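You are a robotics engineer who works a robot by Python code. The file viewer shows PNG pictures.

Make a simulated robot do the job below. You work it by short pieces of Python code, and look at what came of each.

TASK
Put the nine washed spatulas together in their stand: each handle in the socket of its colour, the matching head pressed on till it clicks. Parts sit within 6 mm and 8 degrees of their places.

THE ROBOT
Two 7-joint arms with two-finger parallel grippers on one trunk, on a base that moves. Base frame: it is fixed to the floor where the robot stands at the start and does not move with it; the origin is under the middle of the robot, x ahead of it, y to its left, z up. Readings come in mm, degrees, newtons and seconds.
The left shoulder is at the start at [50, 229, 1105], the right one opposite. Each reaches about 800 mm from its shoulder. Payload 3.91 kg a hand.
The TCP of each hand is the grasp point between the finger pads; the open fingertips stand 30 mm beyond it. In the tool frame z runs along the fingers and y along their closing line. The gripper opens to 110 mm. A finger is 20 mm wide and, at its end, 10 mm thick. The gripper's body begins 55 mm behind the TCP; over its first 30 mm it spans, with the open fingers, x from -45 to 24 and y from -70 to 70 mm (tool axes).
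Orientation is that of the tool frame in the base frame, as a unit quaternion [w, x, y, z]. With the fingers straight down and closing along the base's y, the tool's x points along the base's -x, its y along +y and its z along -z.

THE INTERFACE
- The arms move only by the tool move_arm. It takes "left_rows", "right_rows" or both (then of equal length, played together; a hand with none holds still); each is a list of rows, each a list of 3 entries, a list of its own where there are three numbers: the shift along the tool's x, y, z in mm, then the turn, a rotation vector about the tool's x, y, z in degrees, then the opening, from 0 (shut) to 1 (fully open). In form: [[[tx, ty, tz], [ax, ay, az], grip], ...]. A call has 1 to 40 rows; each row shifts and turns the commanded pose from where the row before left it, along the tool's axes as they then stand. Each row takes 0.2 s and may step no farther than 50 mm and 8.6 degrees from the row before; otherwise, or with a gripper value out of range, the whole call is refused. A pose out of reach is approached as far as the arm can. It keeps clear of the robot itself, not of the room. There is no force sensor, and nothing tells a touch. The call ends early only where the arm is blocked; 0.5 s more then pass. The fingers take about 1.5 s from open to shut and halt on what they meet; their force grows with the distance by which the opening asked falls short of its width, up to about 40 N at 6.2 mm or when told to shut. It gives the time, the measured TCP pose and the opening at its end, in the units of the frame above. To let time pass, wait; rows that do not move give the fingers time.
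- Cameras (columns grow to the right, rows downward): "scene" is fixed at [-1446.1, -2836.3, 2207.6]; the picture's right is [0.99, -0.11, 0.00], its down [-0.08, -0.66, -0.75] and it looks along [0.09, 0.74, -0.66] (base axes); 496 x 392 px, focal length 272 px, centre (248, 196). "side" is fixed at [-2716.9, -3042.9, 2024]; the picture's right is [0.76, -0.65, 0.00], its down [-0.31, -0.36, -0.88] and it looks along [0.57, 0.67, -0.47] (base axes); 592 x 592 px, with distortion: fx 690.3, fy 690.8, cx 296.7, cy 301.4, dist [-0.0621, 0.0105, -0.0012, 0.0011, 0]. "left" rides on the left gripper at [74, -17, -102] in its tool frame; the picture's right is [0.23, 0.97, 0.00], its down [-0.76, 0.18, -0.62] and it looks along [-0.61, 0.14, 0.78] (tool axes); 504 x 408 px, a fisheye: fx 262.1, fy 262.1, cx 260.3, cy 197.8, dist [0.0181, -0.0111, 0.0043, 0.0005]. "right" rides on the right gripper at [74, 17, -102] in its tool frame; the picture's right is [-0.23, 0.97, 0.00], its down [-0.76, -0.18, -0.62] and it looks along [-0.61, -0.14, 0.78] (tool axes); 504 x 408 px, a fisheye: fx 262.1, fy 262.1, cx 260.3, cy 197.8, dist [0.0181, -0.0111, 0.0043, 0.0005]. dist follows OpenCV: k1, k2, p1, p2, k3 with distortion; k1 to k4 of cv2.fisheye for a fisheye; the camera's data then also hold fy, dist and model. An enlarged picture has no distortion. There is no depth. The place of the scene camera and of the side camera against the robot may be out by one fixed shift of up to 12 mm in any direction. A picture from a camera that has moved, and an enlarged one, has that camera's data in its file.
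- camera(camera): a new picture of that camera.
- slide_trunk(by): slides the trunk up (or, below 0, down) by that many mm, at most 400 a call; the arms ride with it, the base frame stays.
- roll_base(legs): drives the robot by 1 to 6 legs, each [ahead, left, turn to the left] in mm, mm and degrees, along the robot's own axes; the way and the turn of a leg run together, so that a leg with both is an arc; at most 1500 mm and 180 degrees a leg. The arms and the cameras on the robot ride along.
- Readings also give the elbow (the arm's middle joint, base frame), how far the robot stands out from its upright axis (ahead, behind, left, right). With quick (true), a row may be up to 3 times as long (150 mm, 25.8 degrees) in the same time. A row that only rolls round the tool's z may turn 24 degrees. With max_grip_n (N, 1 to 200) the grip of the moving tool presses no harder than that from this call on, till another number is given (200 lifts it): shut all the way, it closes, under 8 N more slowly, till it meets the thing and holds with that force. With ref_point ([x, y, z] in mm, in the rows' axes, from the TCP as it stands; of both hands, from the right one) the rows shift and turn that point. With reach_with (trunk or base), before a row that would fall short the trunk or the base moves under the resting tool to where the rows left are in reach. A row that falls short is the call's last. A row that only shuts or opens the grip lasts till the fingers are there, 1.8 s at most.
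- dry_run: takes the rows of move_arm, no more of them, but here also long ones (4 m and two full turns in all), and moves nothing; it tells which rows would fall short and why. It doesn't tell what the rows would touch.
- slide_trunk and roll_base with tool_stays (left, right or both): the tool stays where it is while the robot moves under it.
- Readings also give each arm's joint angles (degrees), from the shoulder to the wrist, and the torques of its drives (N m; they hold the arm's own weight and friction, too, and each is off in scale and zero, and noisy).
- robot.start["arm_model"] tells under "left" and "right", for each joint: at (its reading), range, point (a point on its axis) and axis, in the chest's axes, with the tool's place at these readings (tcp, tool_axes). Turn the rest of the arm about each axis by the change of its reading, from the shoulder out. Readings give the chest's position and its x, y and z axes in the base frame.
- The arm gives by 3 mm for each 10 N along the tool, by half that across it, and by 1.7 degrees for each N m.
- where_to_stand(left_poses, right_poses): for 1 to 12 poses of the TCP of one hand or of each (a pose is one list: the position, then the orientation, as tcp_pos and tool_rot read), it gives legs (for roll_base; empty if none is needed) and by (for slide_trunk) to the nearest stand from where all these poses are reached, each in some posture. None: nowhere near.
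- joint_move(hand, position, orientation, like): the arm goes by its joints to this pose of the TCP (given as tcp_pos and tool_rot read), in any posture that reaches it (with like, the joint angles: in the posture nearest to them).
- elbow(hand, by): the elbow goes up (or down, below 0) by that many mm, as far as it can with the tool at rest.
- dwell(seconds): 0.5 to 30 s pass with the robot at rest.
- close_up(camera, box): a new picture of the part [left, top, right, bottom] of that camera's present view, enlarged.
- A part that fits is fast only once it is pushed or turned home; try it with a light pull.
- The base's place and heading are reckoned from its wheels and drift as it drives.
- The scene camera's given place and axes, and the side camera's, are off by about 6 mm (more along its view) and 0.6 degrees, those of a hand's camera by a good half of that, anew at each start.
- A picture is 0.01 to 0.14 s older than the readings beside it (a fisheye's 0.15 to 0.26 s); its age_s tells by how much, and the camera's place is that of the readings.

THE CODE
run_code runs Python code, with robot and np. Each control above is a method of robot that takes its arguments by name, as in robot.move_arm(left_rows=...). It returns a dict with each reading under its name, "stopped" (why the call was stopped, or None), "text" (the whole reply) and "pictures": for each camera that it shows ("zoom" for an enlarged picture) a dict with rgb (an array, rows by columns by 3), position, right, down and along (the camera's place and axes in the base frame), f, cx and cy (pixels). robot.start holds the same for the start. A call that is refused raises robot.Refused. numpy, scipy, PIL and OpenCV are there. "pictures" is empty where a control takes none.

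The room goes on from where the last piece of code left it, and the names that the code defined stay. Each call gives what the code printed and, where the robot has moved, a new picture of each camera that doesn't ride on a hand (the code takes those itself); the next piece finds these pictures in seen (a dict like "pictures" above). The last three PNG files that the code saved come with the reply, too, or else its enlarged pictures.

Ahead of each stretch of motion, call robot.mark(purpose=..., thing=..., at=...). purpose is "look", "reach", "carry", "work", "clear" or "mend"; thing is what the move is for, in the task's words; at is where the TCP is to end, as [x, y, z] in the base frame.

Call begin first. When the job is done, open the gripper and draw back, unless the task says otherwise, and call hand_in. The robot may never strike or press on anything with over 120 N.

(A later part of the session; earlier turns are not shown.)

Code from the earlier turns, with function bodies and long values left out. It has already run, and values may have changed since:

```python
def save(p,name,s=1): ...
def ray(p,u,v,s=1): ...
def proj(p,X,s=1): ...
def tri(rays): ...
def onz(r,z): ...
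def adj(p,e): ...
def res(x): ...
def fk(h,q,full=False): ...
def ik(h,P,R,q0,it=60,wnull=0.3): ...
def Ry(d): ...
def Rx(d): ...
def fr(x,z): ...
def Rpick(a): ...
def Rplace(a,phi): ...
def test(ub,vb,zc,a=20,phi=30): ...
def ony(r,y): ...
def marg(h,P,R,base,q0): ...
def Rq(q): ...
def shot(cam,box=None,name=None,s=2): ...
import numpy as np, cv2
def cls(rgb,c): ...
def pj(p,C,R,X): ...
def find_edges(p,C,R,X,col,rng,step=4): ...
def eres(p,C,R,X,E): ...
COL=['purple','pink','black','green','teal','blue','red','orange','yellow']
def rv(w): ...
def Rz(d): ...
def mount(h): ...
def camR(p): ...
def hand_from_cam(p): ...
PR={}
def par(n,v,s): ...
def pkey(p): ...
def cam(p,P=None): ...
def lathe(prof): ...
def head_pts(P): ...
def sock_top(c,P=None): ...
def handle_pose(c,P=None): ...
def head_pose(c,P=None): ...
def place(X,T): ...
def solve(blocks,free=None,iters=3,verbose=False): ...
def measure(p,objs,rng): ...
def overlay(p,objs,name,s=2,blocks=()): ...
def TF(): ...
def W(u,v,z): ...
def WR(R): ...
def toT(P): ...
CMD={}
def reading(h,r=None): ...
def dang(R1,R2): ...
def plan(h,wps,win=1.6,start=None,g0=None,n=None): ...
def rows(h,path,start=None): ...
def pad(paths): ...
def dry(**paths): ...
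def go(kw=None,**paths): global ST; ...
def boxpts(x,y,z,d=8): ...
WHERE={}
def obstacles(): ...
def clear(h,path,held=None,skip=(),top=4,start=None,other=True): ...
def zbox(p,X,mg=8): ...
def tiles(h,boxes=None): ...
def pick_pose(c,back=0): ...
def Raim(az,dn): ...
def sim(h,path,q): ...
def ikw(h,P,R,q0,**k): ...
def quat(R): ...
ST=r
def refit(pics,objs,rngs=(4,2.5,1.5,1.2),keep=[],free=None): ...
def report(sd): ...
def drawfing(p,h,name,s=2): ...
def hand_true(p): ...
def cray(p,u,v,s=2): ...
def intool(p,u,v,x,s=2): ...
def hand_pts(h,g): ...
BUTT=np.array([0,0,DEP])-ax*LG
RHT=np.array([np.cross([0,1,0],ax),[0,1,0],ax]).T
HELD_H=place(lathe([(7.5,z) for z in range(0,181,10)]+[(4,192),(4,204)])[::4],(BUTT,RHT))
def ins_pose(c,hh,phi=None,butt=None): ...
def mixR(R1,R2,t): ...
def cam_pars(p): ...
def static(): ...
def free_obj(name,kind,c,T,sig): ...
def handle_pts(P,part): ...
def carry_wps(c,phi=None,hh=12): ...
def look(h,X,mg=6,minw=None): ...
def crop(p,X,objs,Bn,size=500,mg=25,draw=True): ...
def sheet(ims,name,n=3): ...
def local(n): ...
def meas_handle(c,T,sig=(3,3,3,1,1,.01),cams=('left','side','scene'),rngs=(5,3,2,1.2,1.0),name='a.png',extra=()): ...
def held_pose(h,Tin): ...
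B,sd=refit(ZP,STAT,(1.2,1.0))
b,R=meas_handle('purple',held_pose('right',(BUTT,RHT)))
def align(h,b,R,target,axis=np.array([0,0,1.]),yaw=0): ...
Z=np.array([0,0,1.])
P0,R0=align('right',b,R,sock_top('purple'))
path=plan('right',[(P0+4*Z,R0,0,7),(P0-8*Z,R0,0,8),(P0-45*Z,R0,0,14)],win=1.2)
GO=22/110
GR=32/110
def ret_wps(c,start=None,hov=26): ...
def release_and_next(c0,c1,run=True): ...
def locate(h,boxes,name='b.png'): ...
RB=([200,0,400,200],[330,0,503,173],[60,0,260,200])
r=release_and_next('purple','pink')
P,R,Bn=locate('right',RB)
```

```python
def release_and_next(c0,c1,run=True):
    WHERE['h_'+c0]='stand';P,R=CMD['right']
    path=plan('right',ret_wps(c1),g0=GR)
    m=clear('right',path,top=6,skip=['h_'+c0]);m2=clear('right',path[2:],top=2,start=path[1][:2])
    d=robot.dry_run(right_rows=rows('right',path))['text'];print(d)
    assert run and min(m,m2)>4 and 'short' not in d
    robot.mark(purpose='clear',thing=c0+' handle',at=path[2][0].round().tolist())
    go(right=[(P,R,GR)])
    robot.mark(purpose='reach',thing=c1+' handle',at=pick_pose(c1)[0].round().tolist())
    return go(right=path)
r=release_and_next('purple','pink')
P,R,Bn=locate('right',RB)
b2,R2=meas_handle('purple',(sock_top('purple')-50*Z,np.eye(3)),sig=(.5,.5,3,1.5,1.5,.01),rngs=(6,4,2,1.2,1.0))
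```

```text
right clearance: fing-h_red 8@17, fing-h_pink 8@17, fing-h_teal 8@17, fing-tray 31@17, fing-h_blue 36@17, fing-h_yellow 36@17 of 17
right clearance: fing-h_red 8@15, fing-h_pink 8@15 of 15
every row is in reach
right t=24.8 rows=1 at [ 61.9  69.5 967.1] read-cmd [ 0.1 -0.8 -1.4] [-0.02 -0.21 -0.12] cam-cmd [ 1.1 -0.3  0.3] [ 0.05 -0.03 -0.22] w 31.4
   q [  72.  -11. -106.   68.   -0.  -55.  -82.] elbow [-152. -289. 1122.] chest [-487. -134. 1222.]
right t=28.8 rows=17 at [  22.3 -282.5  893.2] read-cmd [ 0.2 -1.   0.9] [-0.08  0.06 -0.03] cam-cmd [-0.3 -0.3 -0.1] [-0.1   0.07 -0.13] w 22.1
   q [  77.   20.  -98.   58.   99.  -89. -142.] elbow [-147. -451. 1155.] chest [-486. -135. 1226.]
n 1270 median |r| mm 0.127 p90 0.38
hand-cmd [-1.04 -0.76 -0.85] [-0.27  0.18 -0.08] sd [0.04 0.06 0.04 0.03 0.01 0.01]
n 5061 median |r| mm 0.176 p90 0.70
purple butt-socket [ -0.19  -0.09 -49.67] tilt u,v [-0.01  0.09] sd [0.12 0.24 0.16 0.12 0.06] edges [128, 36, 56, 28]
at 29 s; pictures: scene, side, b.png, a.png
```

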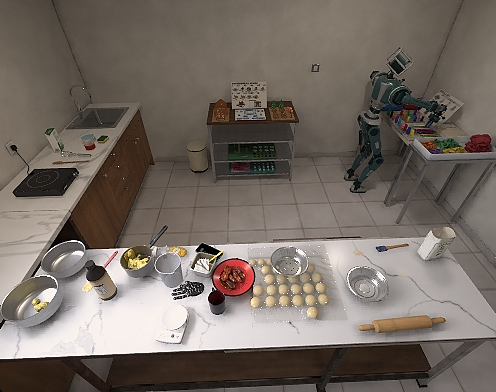

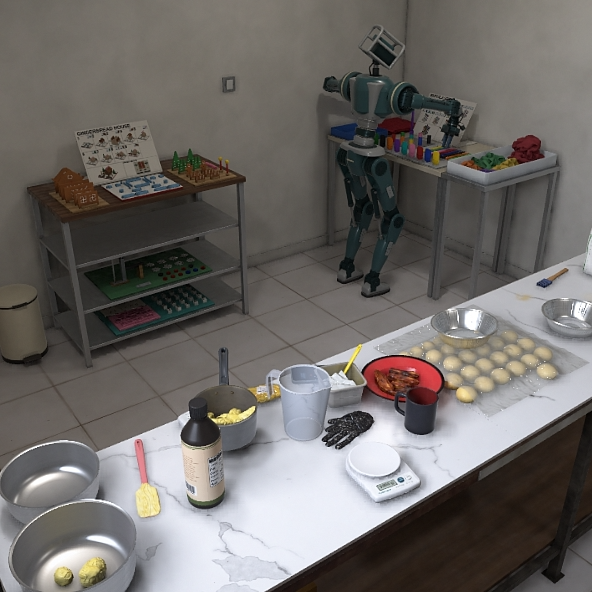

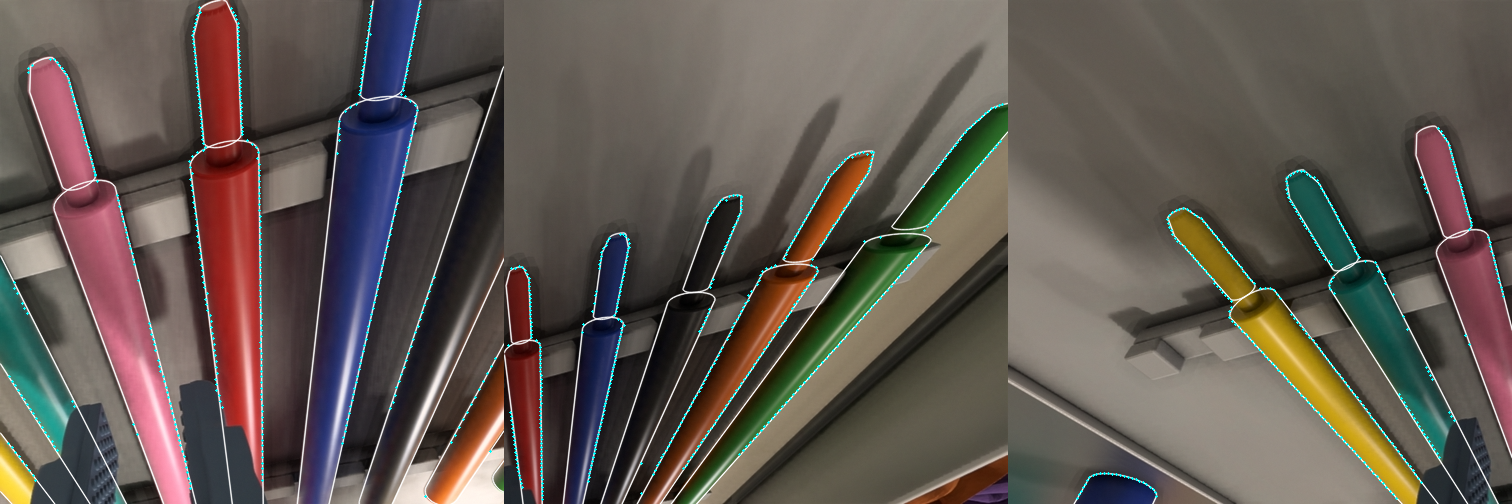

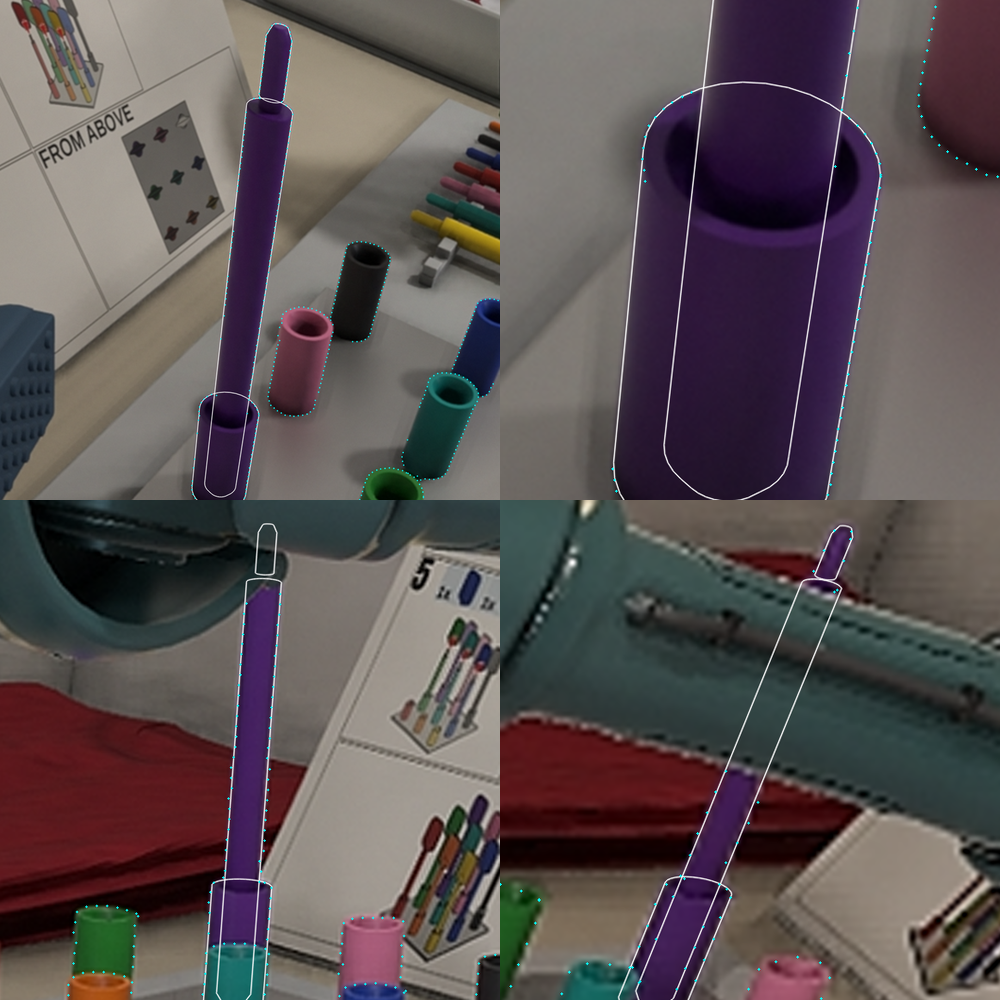

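```python
def grip_and_carry(c,Pm,phi=None,wps=None,hh=12):
    Pk,Rk=pick_pose(c);Pk2=Pk-(Pm-CMD['right'][0])*0.8
    robot.mark(purpose='reach',thing=c+' handle',at=Pk.round().tolist())
    r=go(right=plan('right',[(Pk2+17*Z,Rk,GO,12),(Pk2,Rk,GO,14)],win=1.0)+[(Pk2,Rk,0)])
    assert 12<r['right_gripper_width']<15.5 and not r['stopped']
    WHERE['h_'+c]='hand'
    return carry(c,phi,wps,hh)
def carry(c,phi=None,wps=None,hh=12):
    wp=wps or carry_wps(c,phi,hh);wp[0]=(CMD['right'][0]+35*Z,)+tuple(wp[0][1:])
    car=plan('right',wp);m=clear('right',car,HELD_H,top=7)
    d=robot.dry_run(right_rows=rows('right',car))['text'];print(d)
    assert m>4 and 'short' not in d
    robot.mark(purpose='carry',thing=c+' handle',at=ins_pose(c,-50,phi)[0].round().tolist())
    r=go(right=car)
    return meas_handle(c,held_pose('right',(BUTT,RHT)))
b,R=grip_and_carry('pink',P)
```

```text
right t=30.2 rows=4 at [  23.2 -281.8  867.8] read-cmd [-0.5 -0.6 -0.8] [-0.18  0.06  0.11] cam-cmd [-0.4  0.1 -1.4] [-0.12  0.17 -0.13] w 13.3
   q [  76.   18. -100.   55.   99.  -86. -144.] elbow [-146. -442. 1148.] chest [-486. -135. 1227.]
right clearance: fing-h_teal 6@2, fing-h_red 7@1, fing-tray 8@1, held-sock_pink 12@17, held-tray 12@1, held-h_teal 17@1, held-h_red 17@1 of 17
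every row is in reach
right t=34.1 rows=17 at [  61.8   -8.5 1032.1] read-cmd [ 1.3 -0.1 -0.1] [ 0.06  0.18 -0.16] cam-cmd [ 1.1  1.7 -1.5] [ 0.1   0.17 -0.32] w 13.3
   q [  80.    5. -103.   90.    5.  -60.  -85.] elbow [-131. -370. 1170.] chest [-486. -135. 1230.]
n 5023 median |r| mm 0.184 p90 0.70
pink butt-socket [ 0.39  1.59 10.6 ] tilt u,v [ 0.11 -0.  ] sd [0.08 0.17 0.13 0.14 0.06] edges [157, 51, 55, 27]
at 34 s; pictures: scene, side, a.png
```

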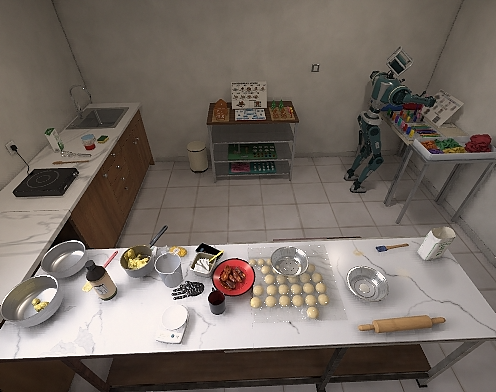

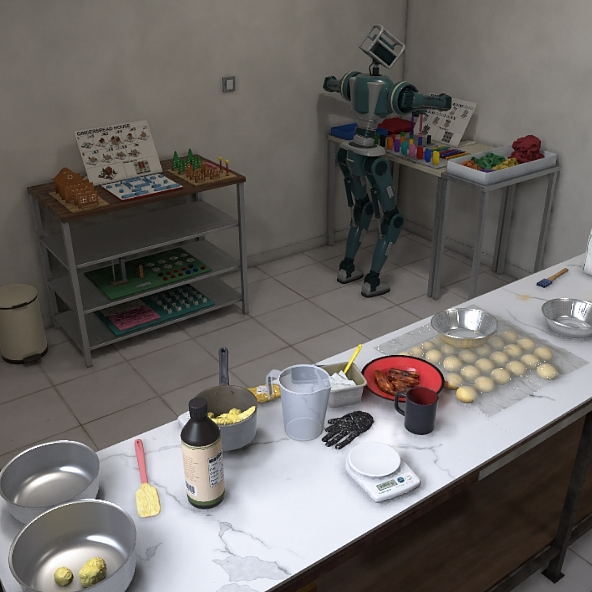

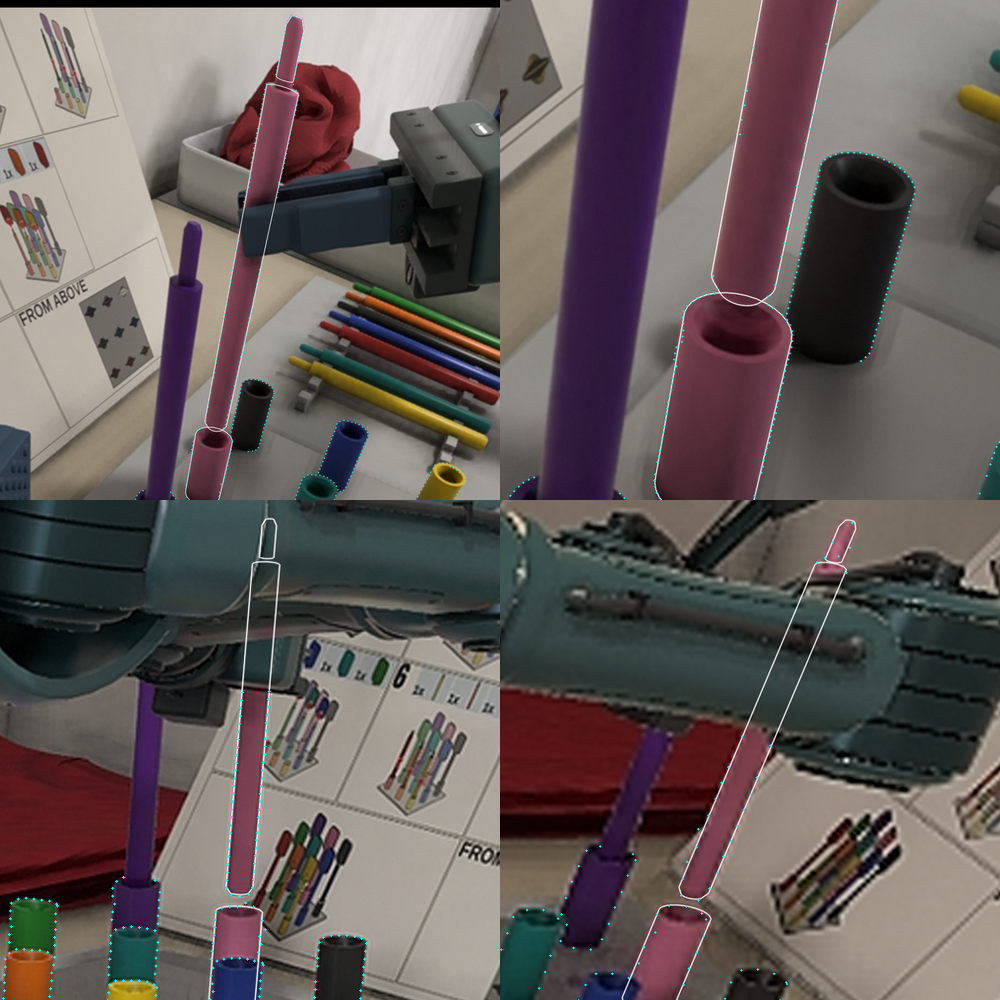

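```python
def insert(c,b,R,check=True):
    P0,R0=align('right',b,R,sock_top(c));P0=P0*0.8+0.2*np.r_[(CMD['right'][0])[:2],P0[2]]
    path=plan('right',[(P0+4*Z,R0,0,8),(P0-8*Z,R0,0,9),(P0-44*Z,R0,0,18),(P0-53*Z,R0,0,8)],win=1.0)
    robot.mark(purpose='carry',thing=c+' handle',at=(P0-50*Z).round().tolist())
    r=go(right=path);dz=reading('right')[0][2]-CMD['right'][0][2]
    assert not r['stopped'] and dz<6.5,dz
    return r
insert('pink',b,R)
r=release_and_next('pink','black')
P,R,Bn=locate('right',RB)
b2,R2=meas_handle('pink',(sock_top('pink')-50*Z,np.eye(3)),sig=(.5,.5,3,1.5,1.5,.01),rngs=(6,4,2,1.2,1.0))
```

```text
right t=35.9 rows=7 at [ 61.3  -9.8 968.5] read-cmd [ 0.3 -1.3  2.8] [ 0.21 -0.11 -0.26] cam-cmd [-0.3 -0.1  2.3] [ 0.26  0.06 -0.21] w 13.3
   q [  75.    4. -107.   86.   -2.  -58.  -80.] elbow [-136. -364. 1137.] chest [-486. -135. 1224.]
right clearance: fing-h_blue 8@17, fing-h_black 8@17, fing-h_orange 8@17, fing-tray 31@17, fing-h_red 36@17, fing-h_green 36@17 of 17
right clearance: fing-h_blue 8@15, fing-h_black 8@15 of 15
every row is in reach
right t=36.6 rows=1 at [ 61.3  -9.8 968.5] read-cmd [ 2.1 -0.5  1. ] [-0.29 -0.03 -0.18] cam-cmd [ 0.1 -0.7  1.1] [-0.22  0.04 -0.2 ] w 31.5
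   q [  75.    4. -108.   85.   -2.  -58.  -80.] elbow [-140. -363. 1136.] chest [-486. -135. 1224.]
right t=40.4 rows=17 at [  22.4 -378.4  893.2] read-cmd [ 0.4 -0.9  0.8] [0.05 0.17 0.07] cam-cmd [-0.6 -1.6  0.9] [ 0.02  0.18 -0.19] w 23.0
   q [  83.   30. -108.   61.  105.  -86. -152.] elbow [-162. -505. 1182.] chest [-487. -135. 1224.]
n 972 median |r| mm 0.149 p90 0.48
hand-cmd [-1.35 -0.8   0.75] [-0.09  0.5  -0.1 ] sd [0.06 0.08 0.05 0.04 0.02 0.02]
n 5094 median |r| mm 0.179 p90 0.70
pink butt-socket [ -0.07  -0.37 -49.62] tilt u,v [-0.03 -0.09] sd [0.11 0.24 0.13 0.1  0.05] edges [143, 77, 74, 28]
at 40 s; pictures: scene, side, b.png, a.png
```

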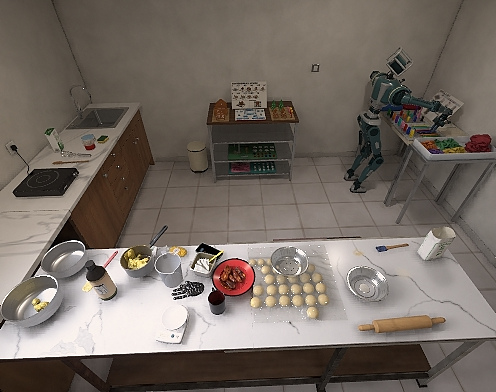

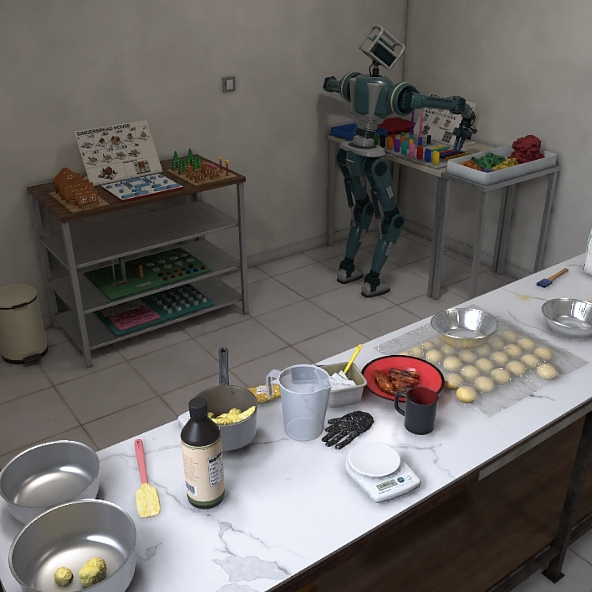

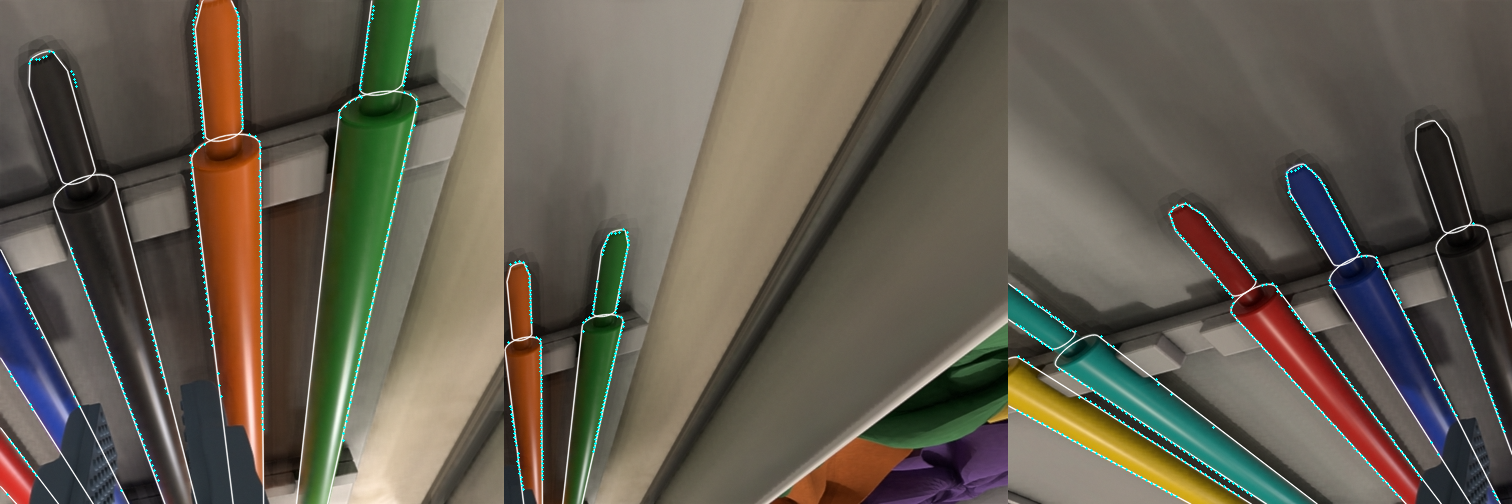

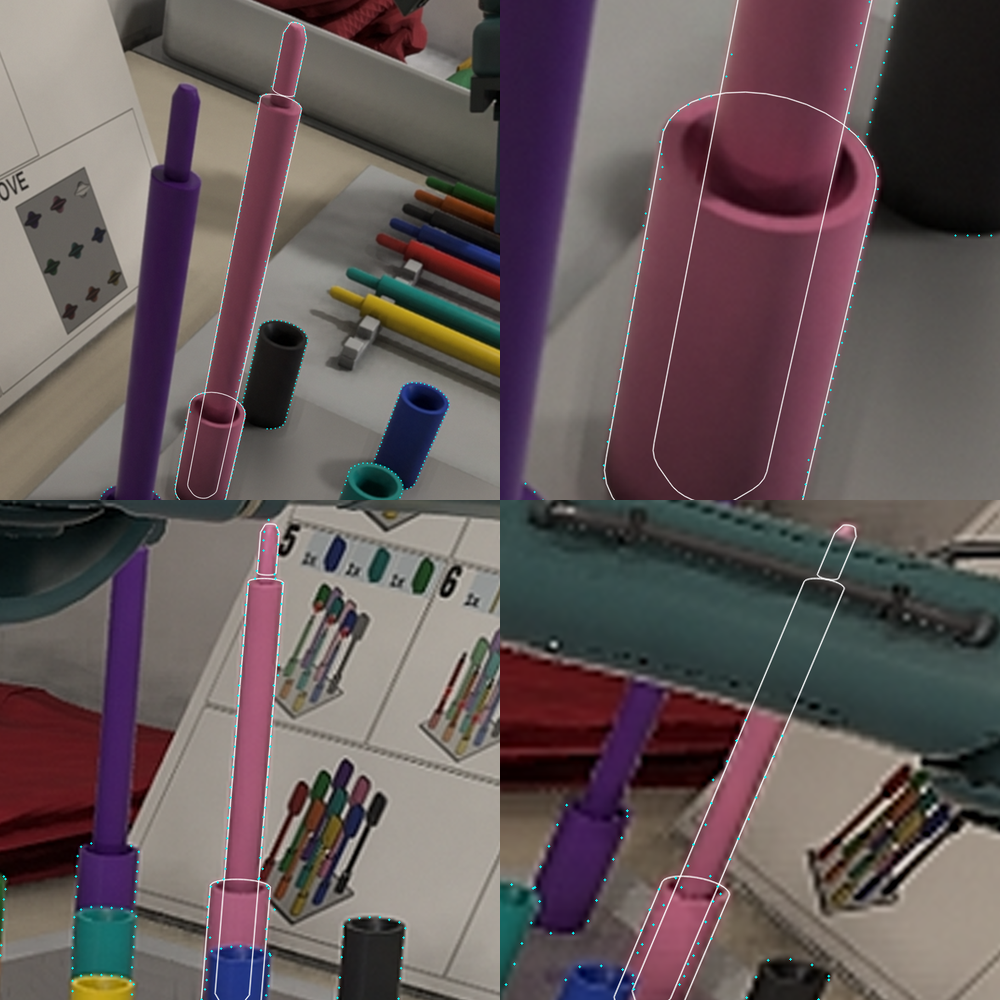

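```python
b,R=grip_and_carry('black',P)
```

```text
right t=41.9 rows=4 at [  23.4 -377.8  866.6] read-cmd [ 1.1 -0.9  0. ] [0.05 0.17 0.07] cam-cmd [1.1 0.2 2.2] [ 0.02  0.07 -0.12] w 13.8
   q [  79.   28. -108.   57.  104.  -84. -154.] elbow [-157. -495. 1169.] chest [-487. -134. 1224.]
right clearance: fing-h_blue 5@2, fing-tray 7@1, fing-h_orange 8@1, held-tray 11@1, held-sock_black 12@17, held-h_blue 16@1, held-h_orange 18@1 of 17
every row is in reach
right t=45.8 rows=17 at [  61.8  -88.7 1032.1] read-cmd [ 2.6 -1.4  0.4] [0.21 0.04 0.06] cam-cmd [2.  0.5 0.8] [0.3  0.29 0.17] w 13.8
   q [  81.   20. -103.  103.    3.  -57.  -86.] elbow [-143. -454. 1174.] chest [-487. -134. 1223.]
n 4881 median |r| mm 0.187 p90 0.71
black butt-socket [ 0.36  0.   10.98] tilt u,v [ 0.1  -0.27] sd [0.08 0.19 0.18 0.14 0.06] edges [151, 70, 55, 27]
at 46 s; pictures: scene, side, a.png
```

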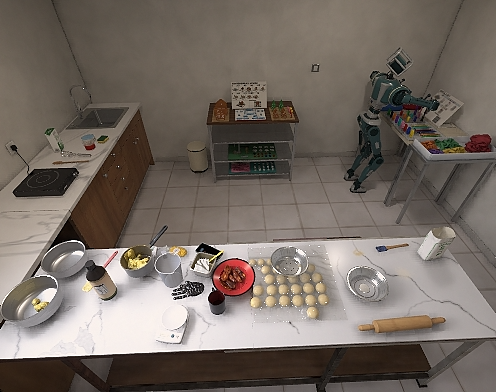

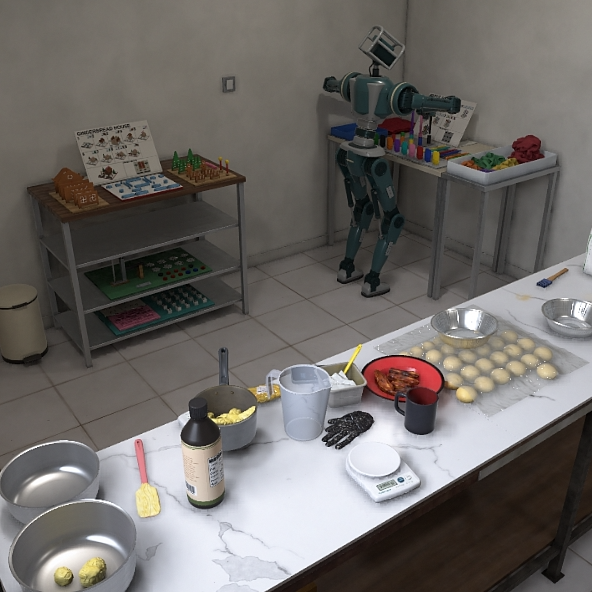

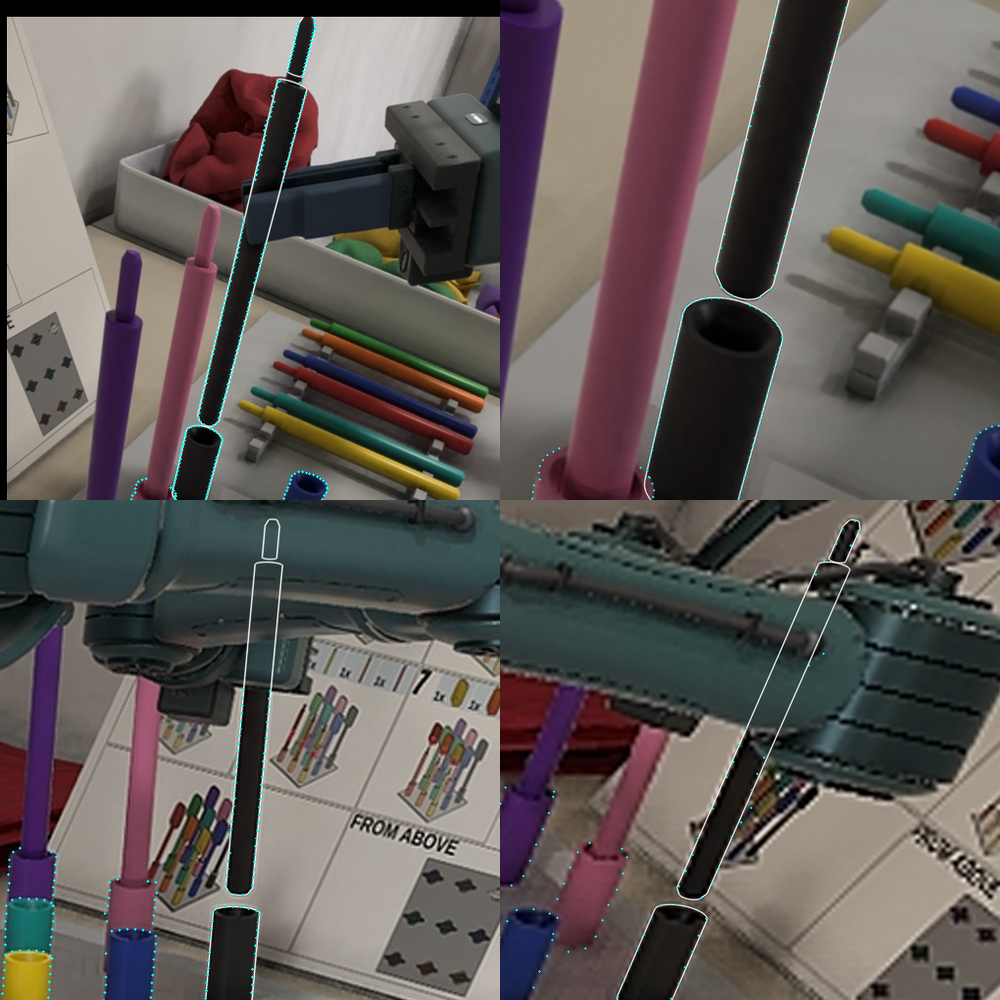

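```python
insert('black',b,R)
WHERE['h_black']='stand'
GH=36/110;ZF=12
RHD=fr([0,-1,0],[0,0,-1])
def hpick_pose(c):
    b,Rh=head_pose(c);return b+(ZF+30)*Z,Rz(PR['row'][3])@RHD
HIN=(np.array([0,0,ZF+30.]),RHD.T)
HELD_D=place(np.vstack([boxpts((-2,2),(-25,25),(5,80),8),boxpts((-7.5,7.5),(-7.5,7.5),(0,45),7)]),HIN)
OBS_R=(W(-20,-275,1010),WR(Raim(62,3)))
P,R=CMD['right'];d=R[:,2]*[1,1,0];d/=np.linalg.norm(d)
pr_=plan('right',[(P-55*d+6*Z,R,GR,32),(OBS_R[0],OBS_R[1],GR)],g0=GR)
Pd,Rd=hpick_pose('purple')
pl_=plan('left',[(W(-170,20,1010),mixR(CMD['left'][1],Rd,0.8),0.45),(Pd+83*Z,Rd,GH,30)])
clear('right',pr_,skip=['h_black']);clear('left',pl_);dry(left=pl_,right=pr_)
sim('right',pr_,ST['right_joint angles']);sim('left',pl_,ST['left_joint angles'])
sv=dict(CMD);CMD['right']=OBS_R
for c in('pink','purple'):
    Pd_,Rd_=hpick_pose(c);clear('left',[(Pd_,Rd_,GH),(Pd_+200*Z,Rd_,GH)],start=(Pd_,Rd_),top=12,skip=['d_'+c])
CMD.update(sv)
```

```text
right t=47.5 rows=7 at [ 61.3 -88.2 968.2] read-cmd [ 0.3 -1.4  3.8] [-0.02 -0.13  0.24] cam-cmd [0.5 0.3 3.8] [ 0.18 -0.01  0.13] w 13.8
   q [  74.   19. -105.   97.   -7.  -55.  -82.] elbow [-147. -446. 1133.] chest [-487. -134. 1224.]
right clearance: fing-h_pink 45@1, body-sock_blue 57@1, body-sock_yellow 61@2, fing-sock_black 61@1 of 9
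left clearance: body-otherhand 1@15, fing-d_purple 17@15, fing-d_orange 26@14, fing-d_teal 36@15 of 15
every row is in reach
3 [  68.   29. -102.  111.  -13.  -57.  -86.] 0 0 [-179. -495. 1113.] 33
6 [ 56.  54. -88. 115. -43. -18. -72.] 0 0 [-273. -601. 1112.] 29
9 [ 13.  48. -28. 107. -53.  31. -79.] 0 0 [-373. -586. 1018.] 37
3 [ 61.  85. -78.  99. -28.  55. -93.] 0 0 [-392.  402. 1205.] 45
6 [ 66.  83. -76. 122. -69.  52. -53.] 0 0 [-385.  401. 1206.] 22
9 [ 72.  65. -79. 136. -96.  74. -15.] 0 0 [-293.  367. 1182.] 8
12 [  76.   41.  -89.  135. -105.   85.    6.] 0 0 [-196.  282. 1164.] 9
15 [  80.   23.  -99.  128. -105.   86.   17.] 0 0 [-148.  198. 1172.] 16
left clearance: fing-tray 12@1, body-d_teal 16@1, body-d_red 23@1, fing-d_red 33@1, fing-d_teal 33@1, body-otherhand 40@1, body-d_blue 44@1, body-d_purple 64@1, fing-h_yellow 75@1, fing-h_teal 75@1, body-h_teal 80@1, body-h_yellow 81@1 of 2
left clearance: fing-tray 12@1, body-d_orange 16@1, body-d_teal 24@1, fing-d_orange 32@1, fing-d_teal 33@1, body-d_pink 44@1, body-sock_yellow 64@1, body-d_black 64@1, body-sock_orange 74@1, body-d_red 85@1, fing-sock_yellow 89@1, body-tray 97@1 of 2
at 48 s; pictures: scene, side
```

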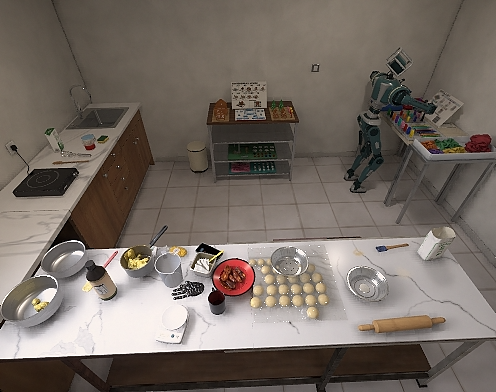

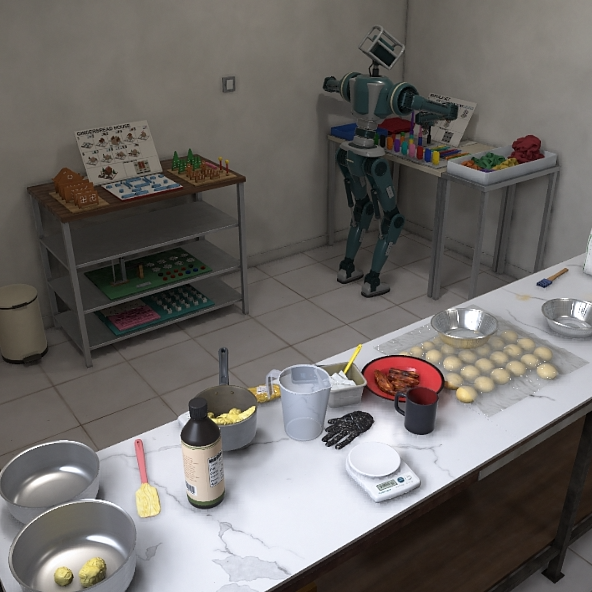

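```python
def simq(h,path,q,every=3):
    for k,(P,R,g) in enumerate(path):
        q,e,er,el,mg=ikw(h,P,R,q,it=14,wnull=0.15)
        if k%every==every-1 or k==len(path)-1 or e>2: print(k+1,q.round(),round(e),round(er),round(mg))
    return q
OBS_R=(W(-5,-290,1010),WR(Raim(55,4)))
P,R=CMD['right']
pr_=plan('right',[(P-55*d+6*Z,R,GR,32),(OBS_R[0],OBS_R[1],GR)],g0=GR)
q=simq('right',pr_,ST['right_joint angles'],1)
Pk,Rk=pick_pose('green')
for nm,wp in [('direct',[(Pk+48*Z,Rk,GO)]),('via',[(W(0,-330,990),WR(Raim(15,45)),GO),(Pk+48*Z,Rk,GO)])]:
    back=plan('right',wp,start=OBS_R);print(nm);q2=simq('right',back,q)
    car=plan('right',carry_wps('green'),start=(Pk,Rk));q3=simq('right',car,q2,6)
    full=pr_+back[1::2]+[back[-1]]+car[1::2]+[ins_pose('green',-50)+(0,)];print(len(full));dry(right=full)
```

```text
1 [  71.   20. -104.   99.   -8.  -56.  -84.] 0 0 43
2 [  69.   23. -102.  105.   -9.  -60.  -86.] 0 0 39
3 [  68.   30. -102.  112.  -13.  -57.  -86.] 0 0 32
4 [  66.   40. -100.  115.  -21.  -44.  -84.] 0 0 29
5 [ 62.  50. -96. 116. -33. -29. -78.] 0 0 28
6 [ 48.  58. -78. 114. -56. -11. -61.] 0 0 30
7 [ 14.  49. -32. 110. -66.  19. -66.] 0 0 34
8 [ 11.  48. -26. 108. -61.  26. -72.] 0 0 36
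direct
3 [ 31.  64. -52. 112. -82.  15. -30.] 0 0 32
6 [  44.   65.  -59.  111. -103.   36.    7.] 0 0 33
9 [  54.   60.  -63.  103. -102.   62.   18.] 0 0 41
12 [ 64.  51. -71.  87. -98.  82.  23.] 0 0 33
15 [ 73.  40. -84.  64. -92.  96.  23.] 0 0 19
16 [ 75.  38. -87.  61. -90.  97.  23.] 0 0 18
6 [  81.   49.  -90.  103. -101.   76.   48.] 0 0 39
12 [  84.   25.  -95.  121. -147.   76.   87.] 0 0 17
18 [  93.  -13. -115.   91. -164.   72.  111.] 0 0 0
19 [  93.  -14. -116.   90. -164.   71.  112.] 0 0 0
27
every row is in reach
via
3 [  75.   67. -107.  117.  -50.  -13.  -53.] 0 0 27
6 [  99.   61. -127.  124.   10.  -33.  -90.] 0 0 20
9 [  98.   57. -117.  119.   48.  -49. -112.] 0 0 25
12 [  92.   53. -108.  101.   80.  -62. -136.] 0 0 36
15 [  84.   44. -101.   75.   96.  -83. -152.] 0 0 20
17 [  80.   38.  -98.   61.   98.  -92. -158.] 0 0 14
6 [  82.   49.  -90.  103.   79.  -76. -132.] 0 0 39
12 [ 82.  25. -93. 121.  33. -77. -95.] 0 0 23
18 [ 73.  -8. -98.  92.   2. -75. -90.] 0 0 15
19 [ 72.  -8. -97.  90.   1. -74. -91.] 0 0 15
27
every row is in reach
at 48 s; pictures: scene, side
```

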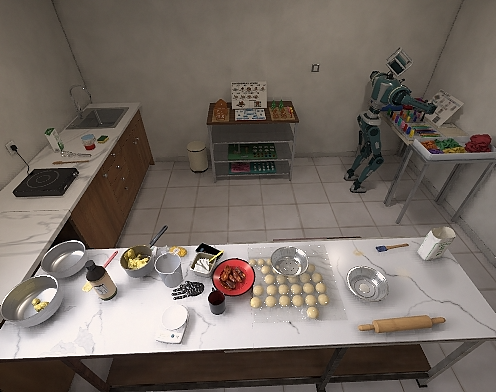

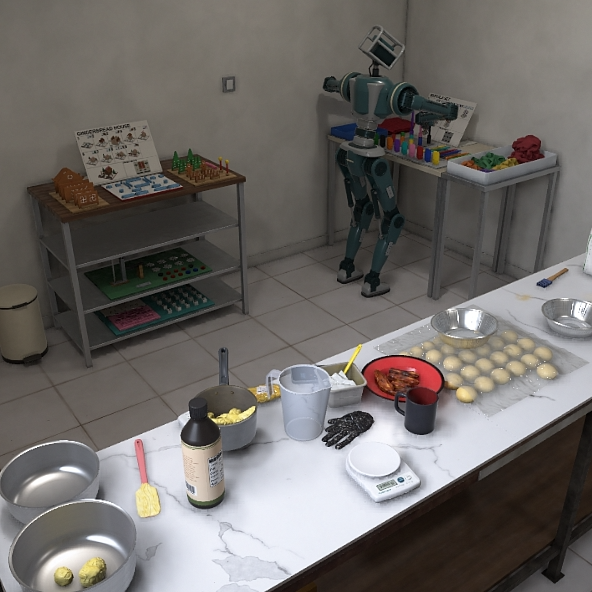

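```python
OBS_R=(W(35,-300,1010),WR(Raim(38,4)))
P,R=CMD['right']
pr_=plan('right',[(P-50*d+6*Z,R,GR,32),(OBS_R[0],OBS_R[1],GO)],g0=GR)
q=simq('right',pr_,ST['right_joint angles'],2)
clear('right',pr_,skip=['h_black']);clear('right',pr_[2:],start=pr_[1][:2])
for k,(a,b_) in enumerate(zip(*pad(dict(l=pl_,r=pr_)).values())):
    from scipy.spatial import cKDTree
    XA=place(np.vstack(list(hand_pts('left',a[2]).values())),a[:2]);XB=place(np.vstack(list(hand_pts('right',b_[2]).values())),b_[:2])
    print(round(cKDTree(XA).query(XB)[0].min()),end=' ')
t=dry(left=pl_,right=pr_)['text'];assert 'short' not in t
robot.mark(purpose='clear',thing='black handle',at=OBS_R[0].round().tolist())
go(right=[(P,R,GR)])
robot.mark(purpose='reach',thing='purple head',at=Pd.round().tolist())
r=go(left=pl_,right=pr_)
shot('left',name='l.png');shot('right',name='r.png');
```

```text
2 [  69.   24. -102.  106.   -9.  -59.  -86.] 0 0 38
4 [ 66.  39. -99. 113. -21. -48. -84.] 0 0 31
6 [ 58.  55. -90. 113. -42. -28. -70.] 0 0 31
8 [ 45.  61. -73. 110. -71. -15. -46.] 0 0 34
right clearance: fing-h_pink 45@1, body-sock_blue 57@1, fing-sock_black 61@1, body-sock_yellow 61@2 of 8
right clearance: fing-h_black 24@1, body-sock_yellow 62@1, fing-sock_blue 72@1, fing-sock_black 72@1 of 6
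241 230 237 261 286 312 329 303 265 233 205 181 161 145 141 every row is in reach
right t=48.2 rows=1 at [ 61.3 -88.2 968.2] read-cmd [-0.3 -0.1 -0.2] [-0.03  0.12 -0.  ] cam-cmd [ 1.1 -1.9 -0.8] [ 0.    0.19 -0.14] w 31.6
   q [  73.   18. -106.   97.   -7.  -55.  -82.] elbow [-152. -446. 1134.] chest [-487. -134. 1224.]
left t=51.5 rows=15 at [-215.4  -94.1  955.6] read-cmd [-0.4 -1.4  3. ] [ 0.23 -0.25 -0.27] cam-cmd [-0.5  0.2  1.9] [ 0.36 -0.32 -0.  ] w 36.5
   q [  76.   23.  -94.  129. -106.   91.   16.] elbow [-154.  199. 1152.] chest [-487. -134. 1224.]
right t=51.5 rows=15 at [  35. -300. 1010.] read-cmd [-0.8 -0.4  0.1] [ 0.07  0.33 -0.02] cam-cmd [-0.4 -0.6  0.5] [ 0.2   0.47 -0.06] w 21.7
   q [ 64.  62. -97. 110. -72. -24. -38.] elbow [-291. -629. 1150.] chest [-487. -134. 1224.]
at 52 s; pictures: scene, side, l.png, r.png
```

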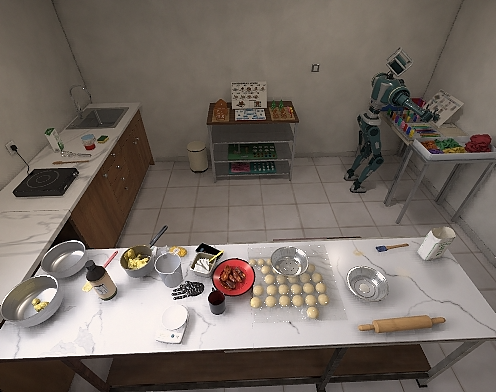

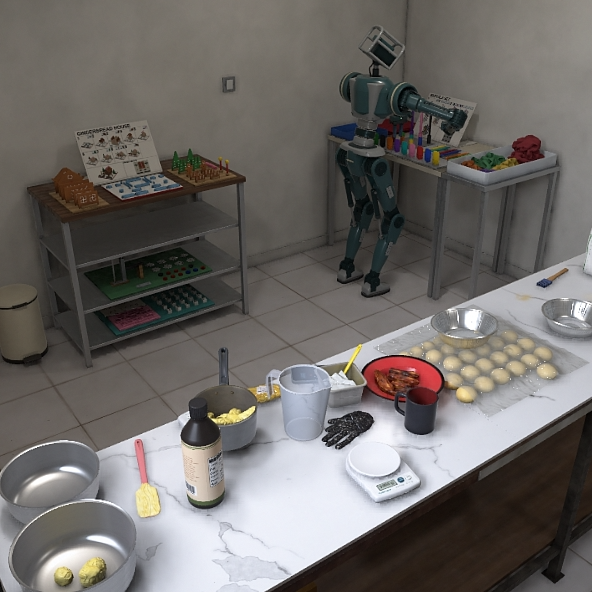

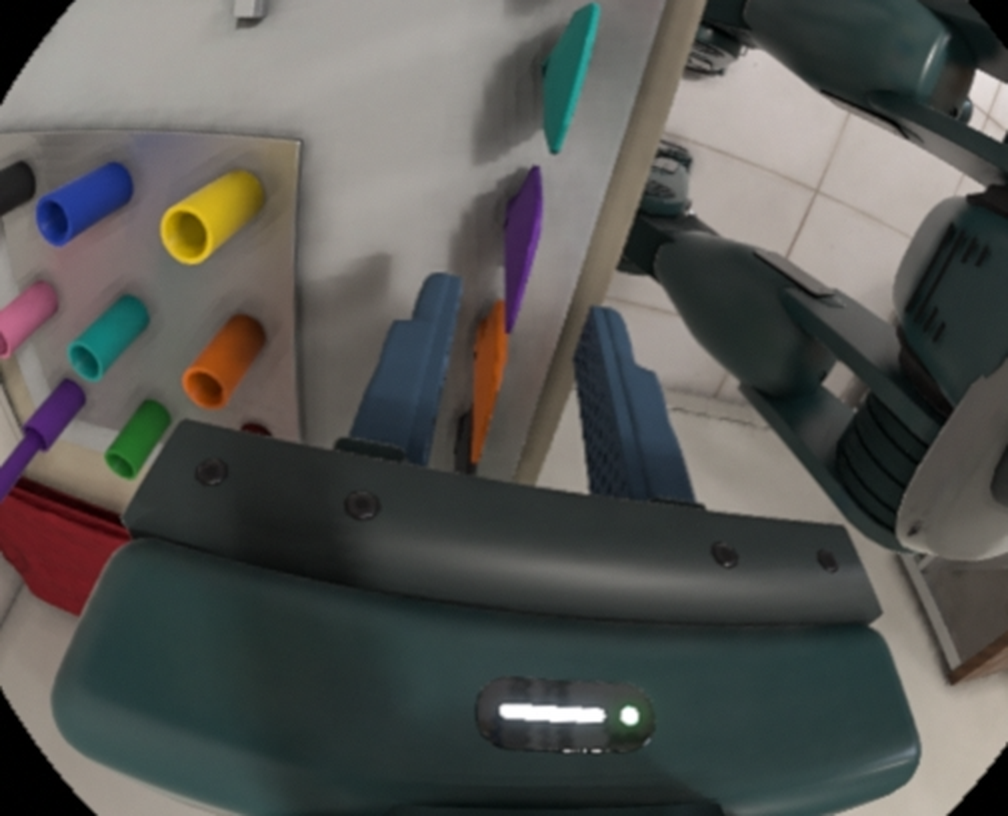

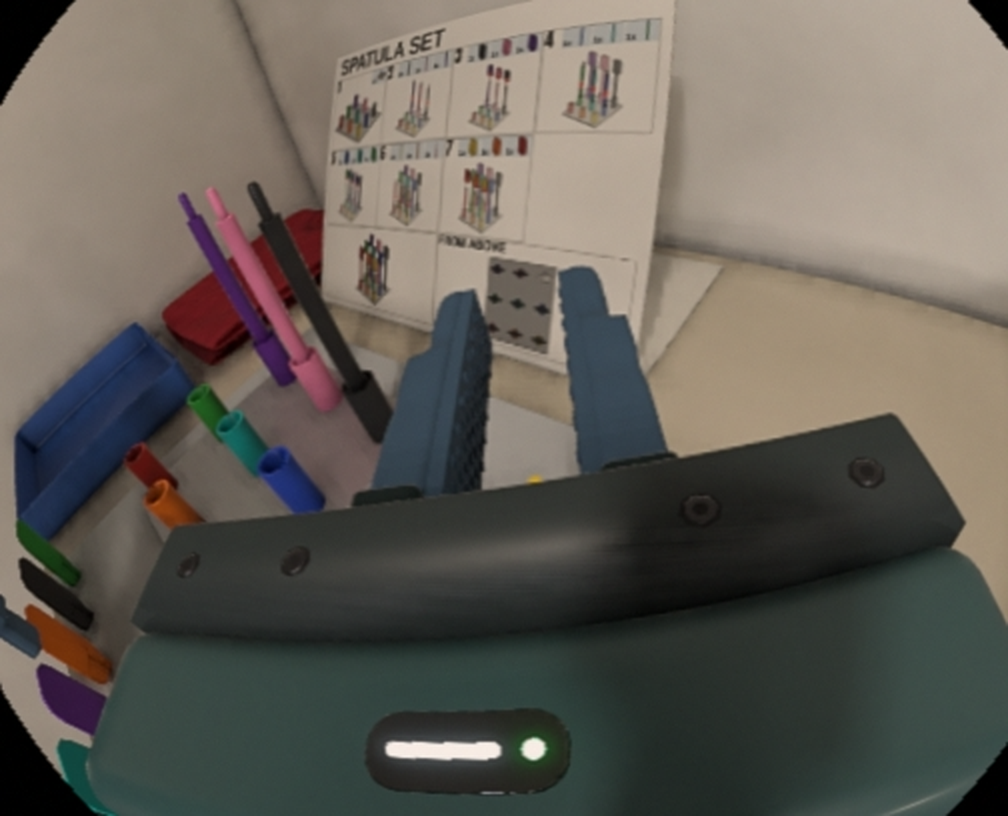

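```python
UP={};UPO={}
def add_up(c):
    UPO[c],UP[c]=free_obj('up_'+c,'h',c,(sock_top(c)-50*Z,TF()[1]),[.5,.5,1,.7,.7,.01])
for c in('purple','pink','black'): add_up(c)
def static():
    o=['s_'+c for c in COL]
    for c in COL:
        if WHERE.get('h_'+c,'rack')=='rack': o+=['h0_'+c,'h1_'+c]
        if WHERE.get('d_'+c,'row')=='row': o+=['d_'+c]
        if WHERE.get('h_'+c)=='stand' and c in UPO: o+=UPO[c] if WHERE.get('d_'+c,'row')!='stand' else UPO[c][:1]
    return o
newL=[shot('left',b) for b in([10,70,145,205],[30,130,140,245],[215,0,325,170],[220,120,300,240])]
newR=[shot('right',b) for b in([75,80,160,165],[85,140,205,260],[55,180,170,275],[5,255,75,365])]
newF=[shot('side',[372,95,471,194]),shot('scene',[380,85,463,151])]
Bn,sd=refit(newL+newR+newF,static(),(3,2,1.2,1.0),keep=B)
B+=Bn
for n in('cal_left','cal_right','stand','row','ddim','hdim','up_purple','up_pink','up_black','doff_purple'): print(n,PR[n],sd[n])
for c in UP: b,R=UP[c]();print(c,'tip',(b+R[:,2]*204-sock_top(c))@TF()[1])
P,R=hand_true(newL[0]);print('left hand-cmd',(P-CMD['left'][0])@TF()[1],dang(CMD['left'][1],R)@TF()[1])
sheet([overlay(p,static(),None,1,Bn) for p in newL+newR[:2]],'a.png');overlay(newF[0],static(),'b.png',2,Bn);drawfing(shot('left',[170,110,350,260]),'left','c.png')
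```

```text
n 26701 median |r| mm 0.152 p90 0.58
cal_left [ 0.54  1.1  -4.5   0.13 -0.09 -0.29] [0.27 0.28 0.4  0.05 0.05 0.05]
cal_right [-0.39  1.79  3.16 -0.1  -0.39  0.02] [0.26 0.29 0.34 0.05 0.05 0.05]
stand [ 738.94 -180.56  887.29   -5.1    80.17   80.22] [0.18 0.22 0.26 0.03 0.05 0.05]
row [ 509.93 -321.17  830.15   -5.1    66.19] [0.3  0.29 0.27 0.08 0.1 ]
ddim [24.85 80.36 13.15 64.49 21.68 75.5  21.17  7.69 14.56 12.    3.    6.7  28.87] [0.03 0.08 0.14 0.28 0.09 0.13 0.18 0.18 0.17 3.   2.   0.02 0.73]
hdim [  7.39 179.88 204.31   3.91   2.06] [0.01 0.12 0.13 0.01 0.04]
up_purple [-0.63 -0.56 -0.46 -0.21  0.25  0.  ] [0.23 0.32 0.29 0.17 0.06 0.01]
up_pink [ 0.05 -0.38 -0.13  0.08  0.02 -0.  ] [0.23 0.37 0.28 0.18 0.07 0.01]
up_black [ 0.08 -0.24 -0.71 -0.12  0.04 -0.  ] [0.23 0.38 0.29 0.19 0.08 0.01]
doff_purple [ 0.02 -0.01  0.16] [0.25 0.26 0.11]
purple tip [ -0.09   0.09 154.03]
pink tip [ -0.22  -0.68 154.36]
black tip [ -0.12   0.24 153.78]
left hand-cmd [0.04 2.47 1.93] [-0.21 -0.17  0.09]
at 52 s; pictures: a.png, b.png, c.png
```

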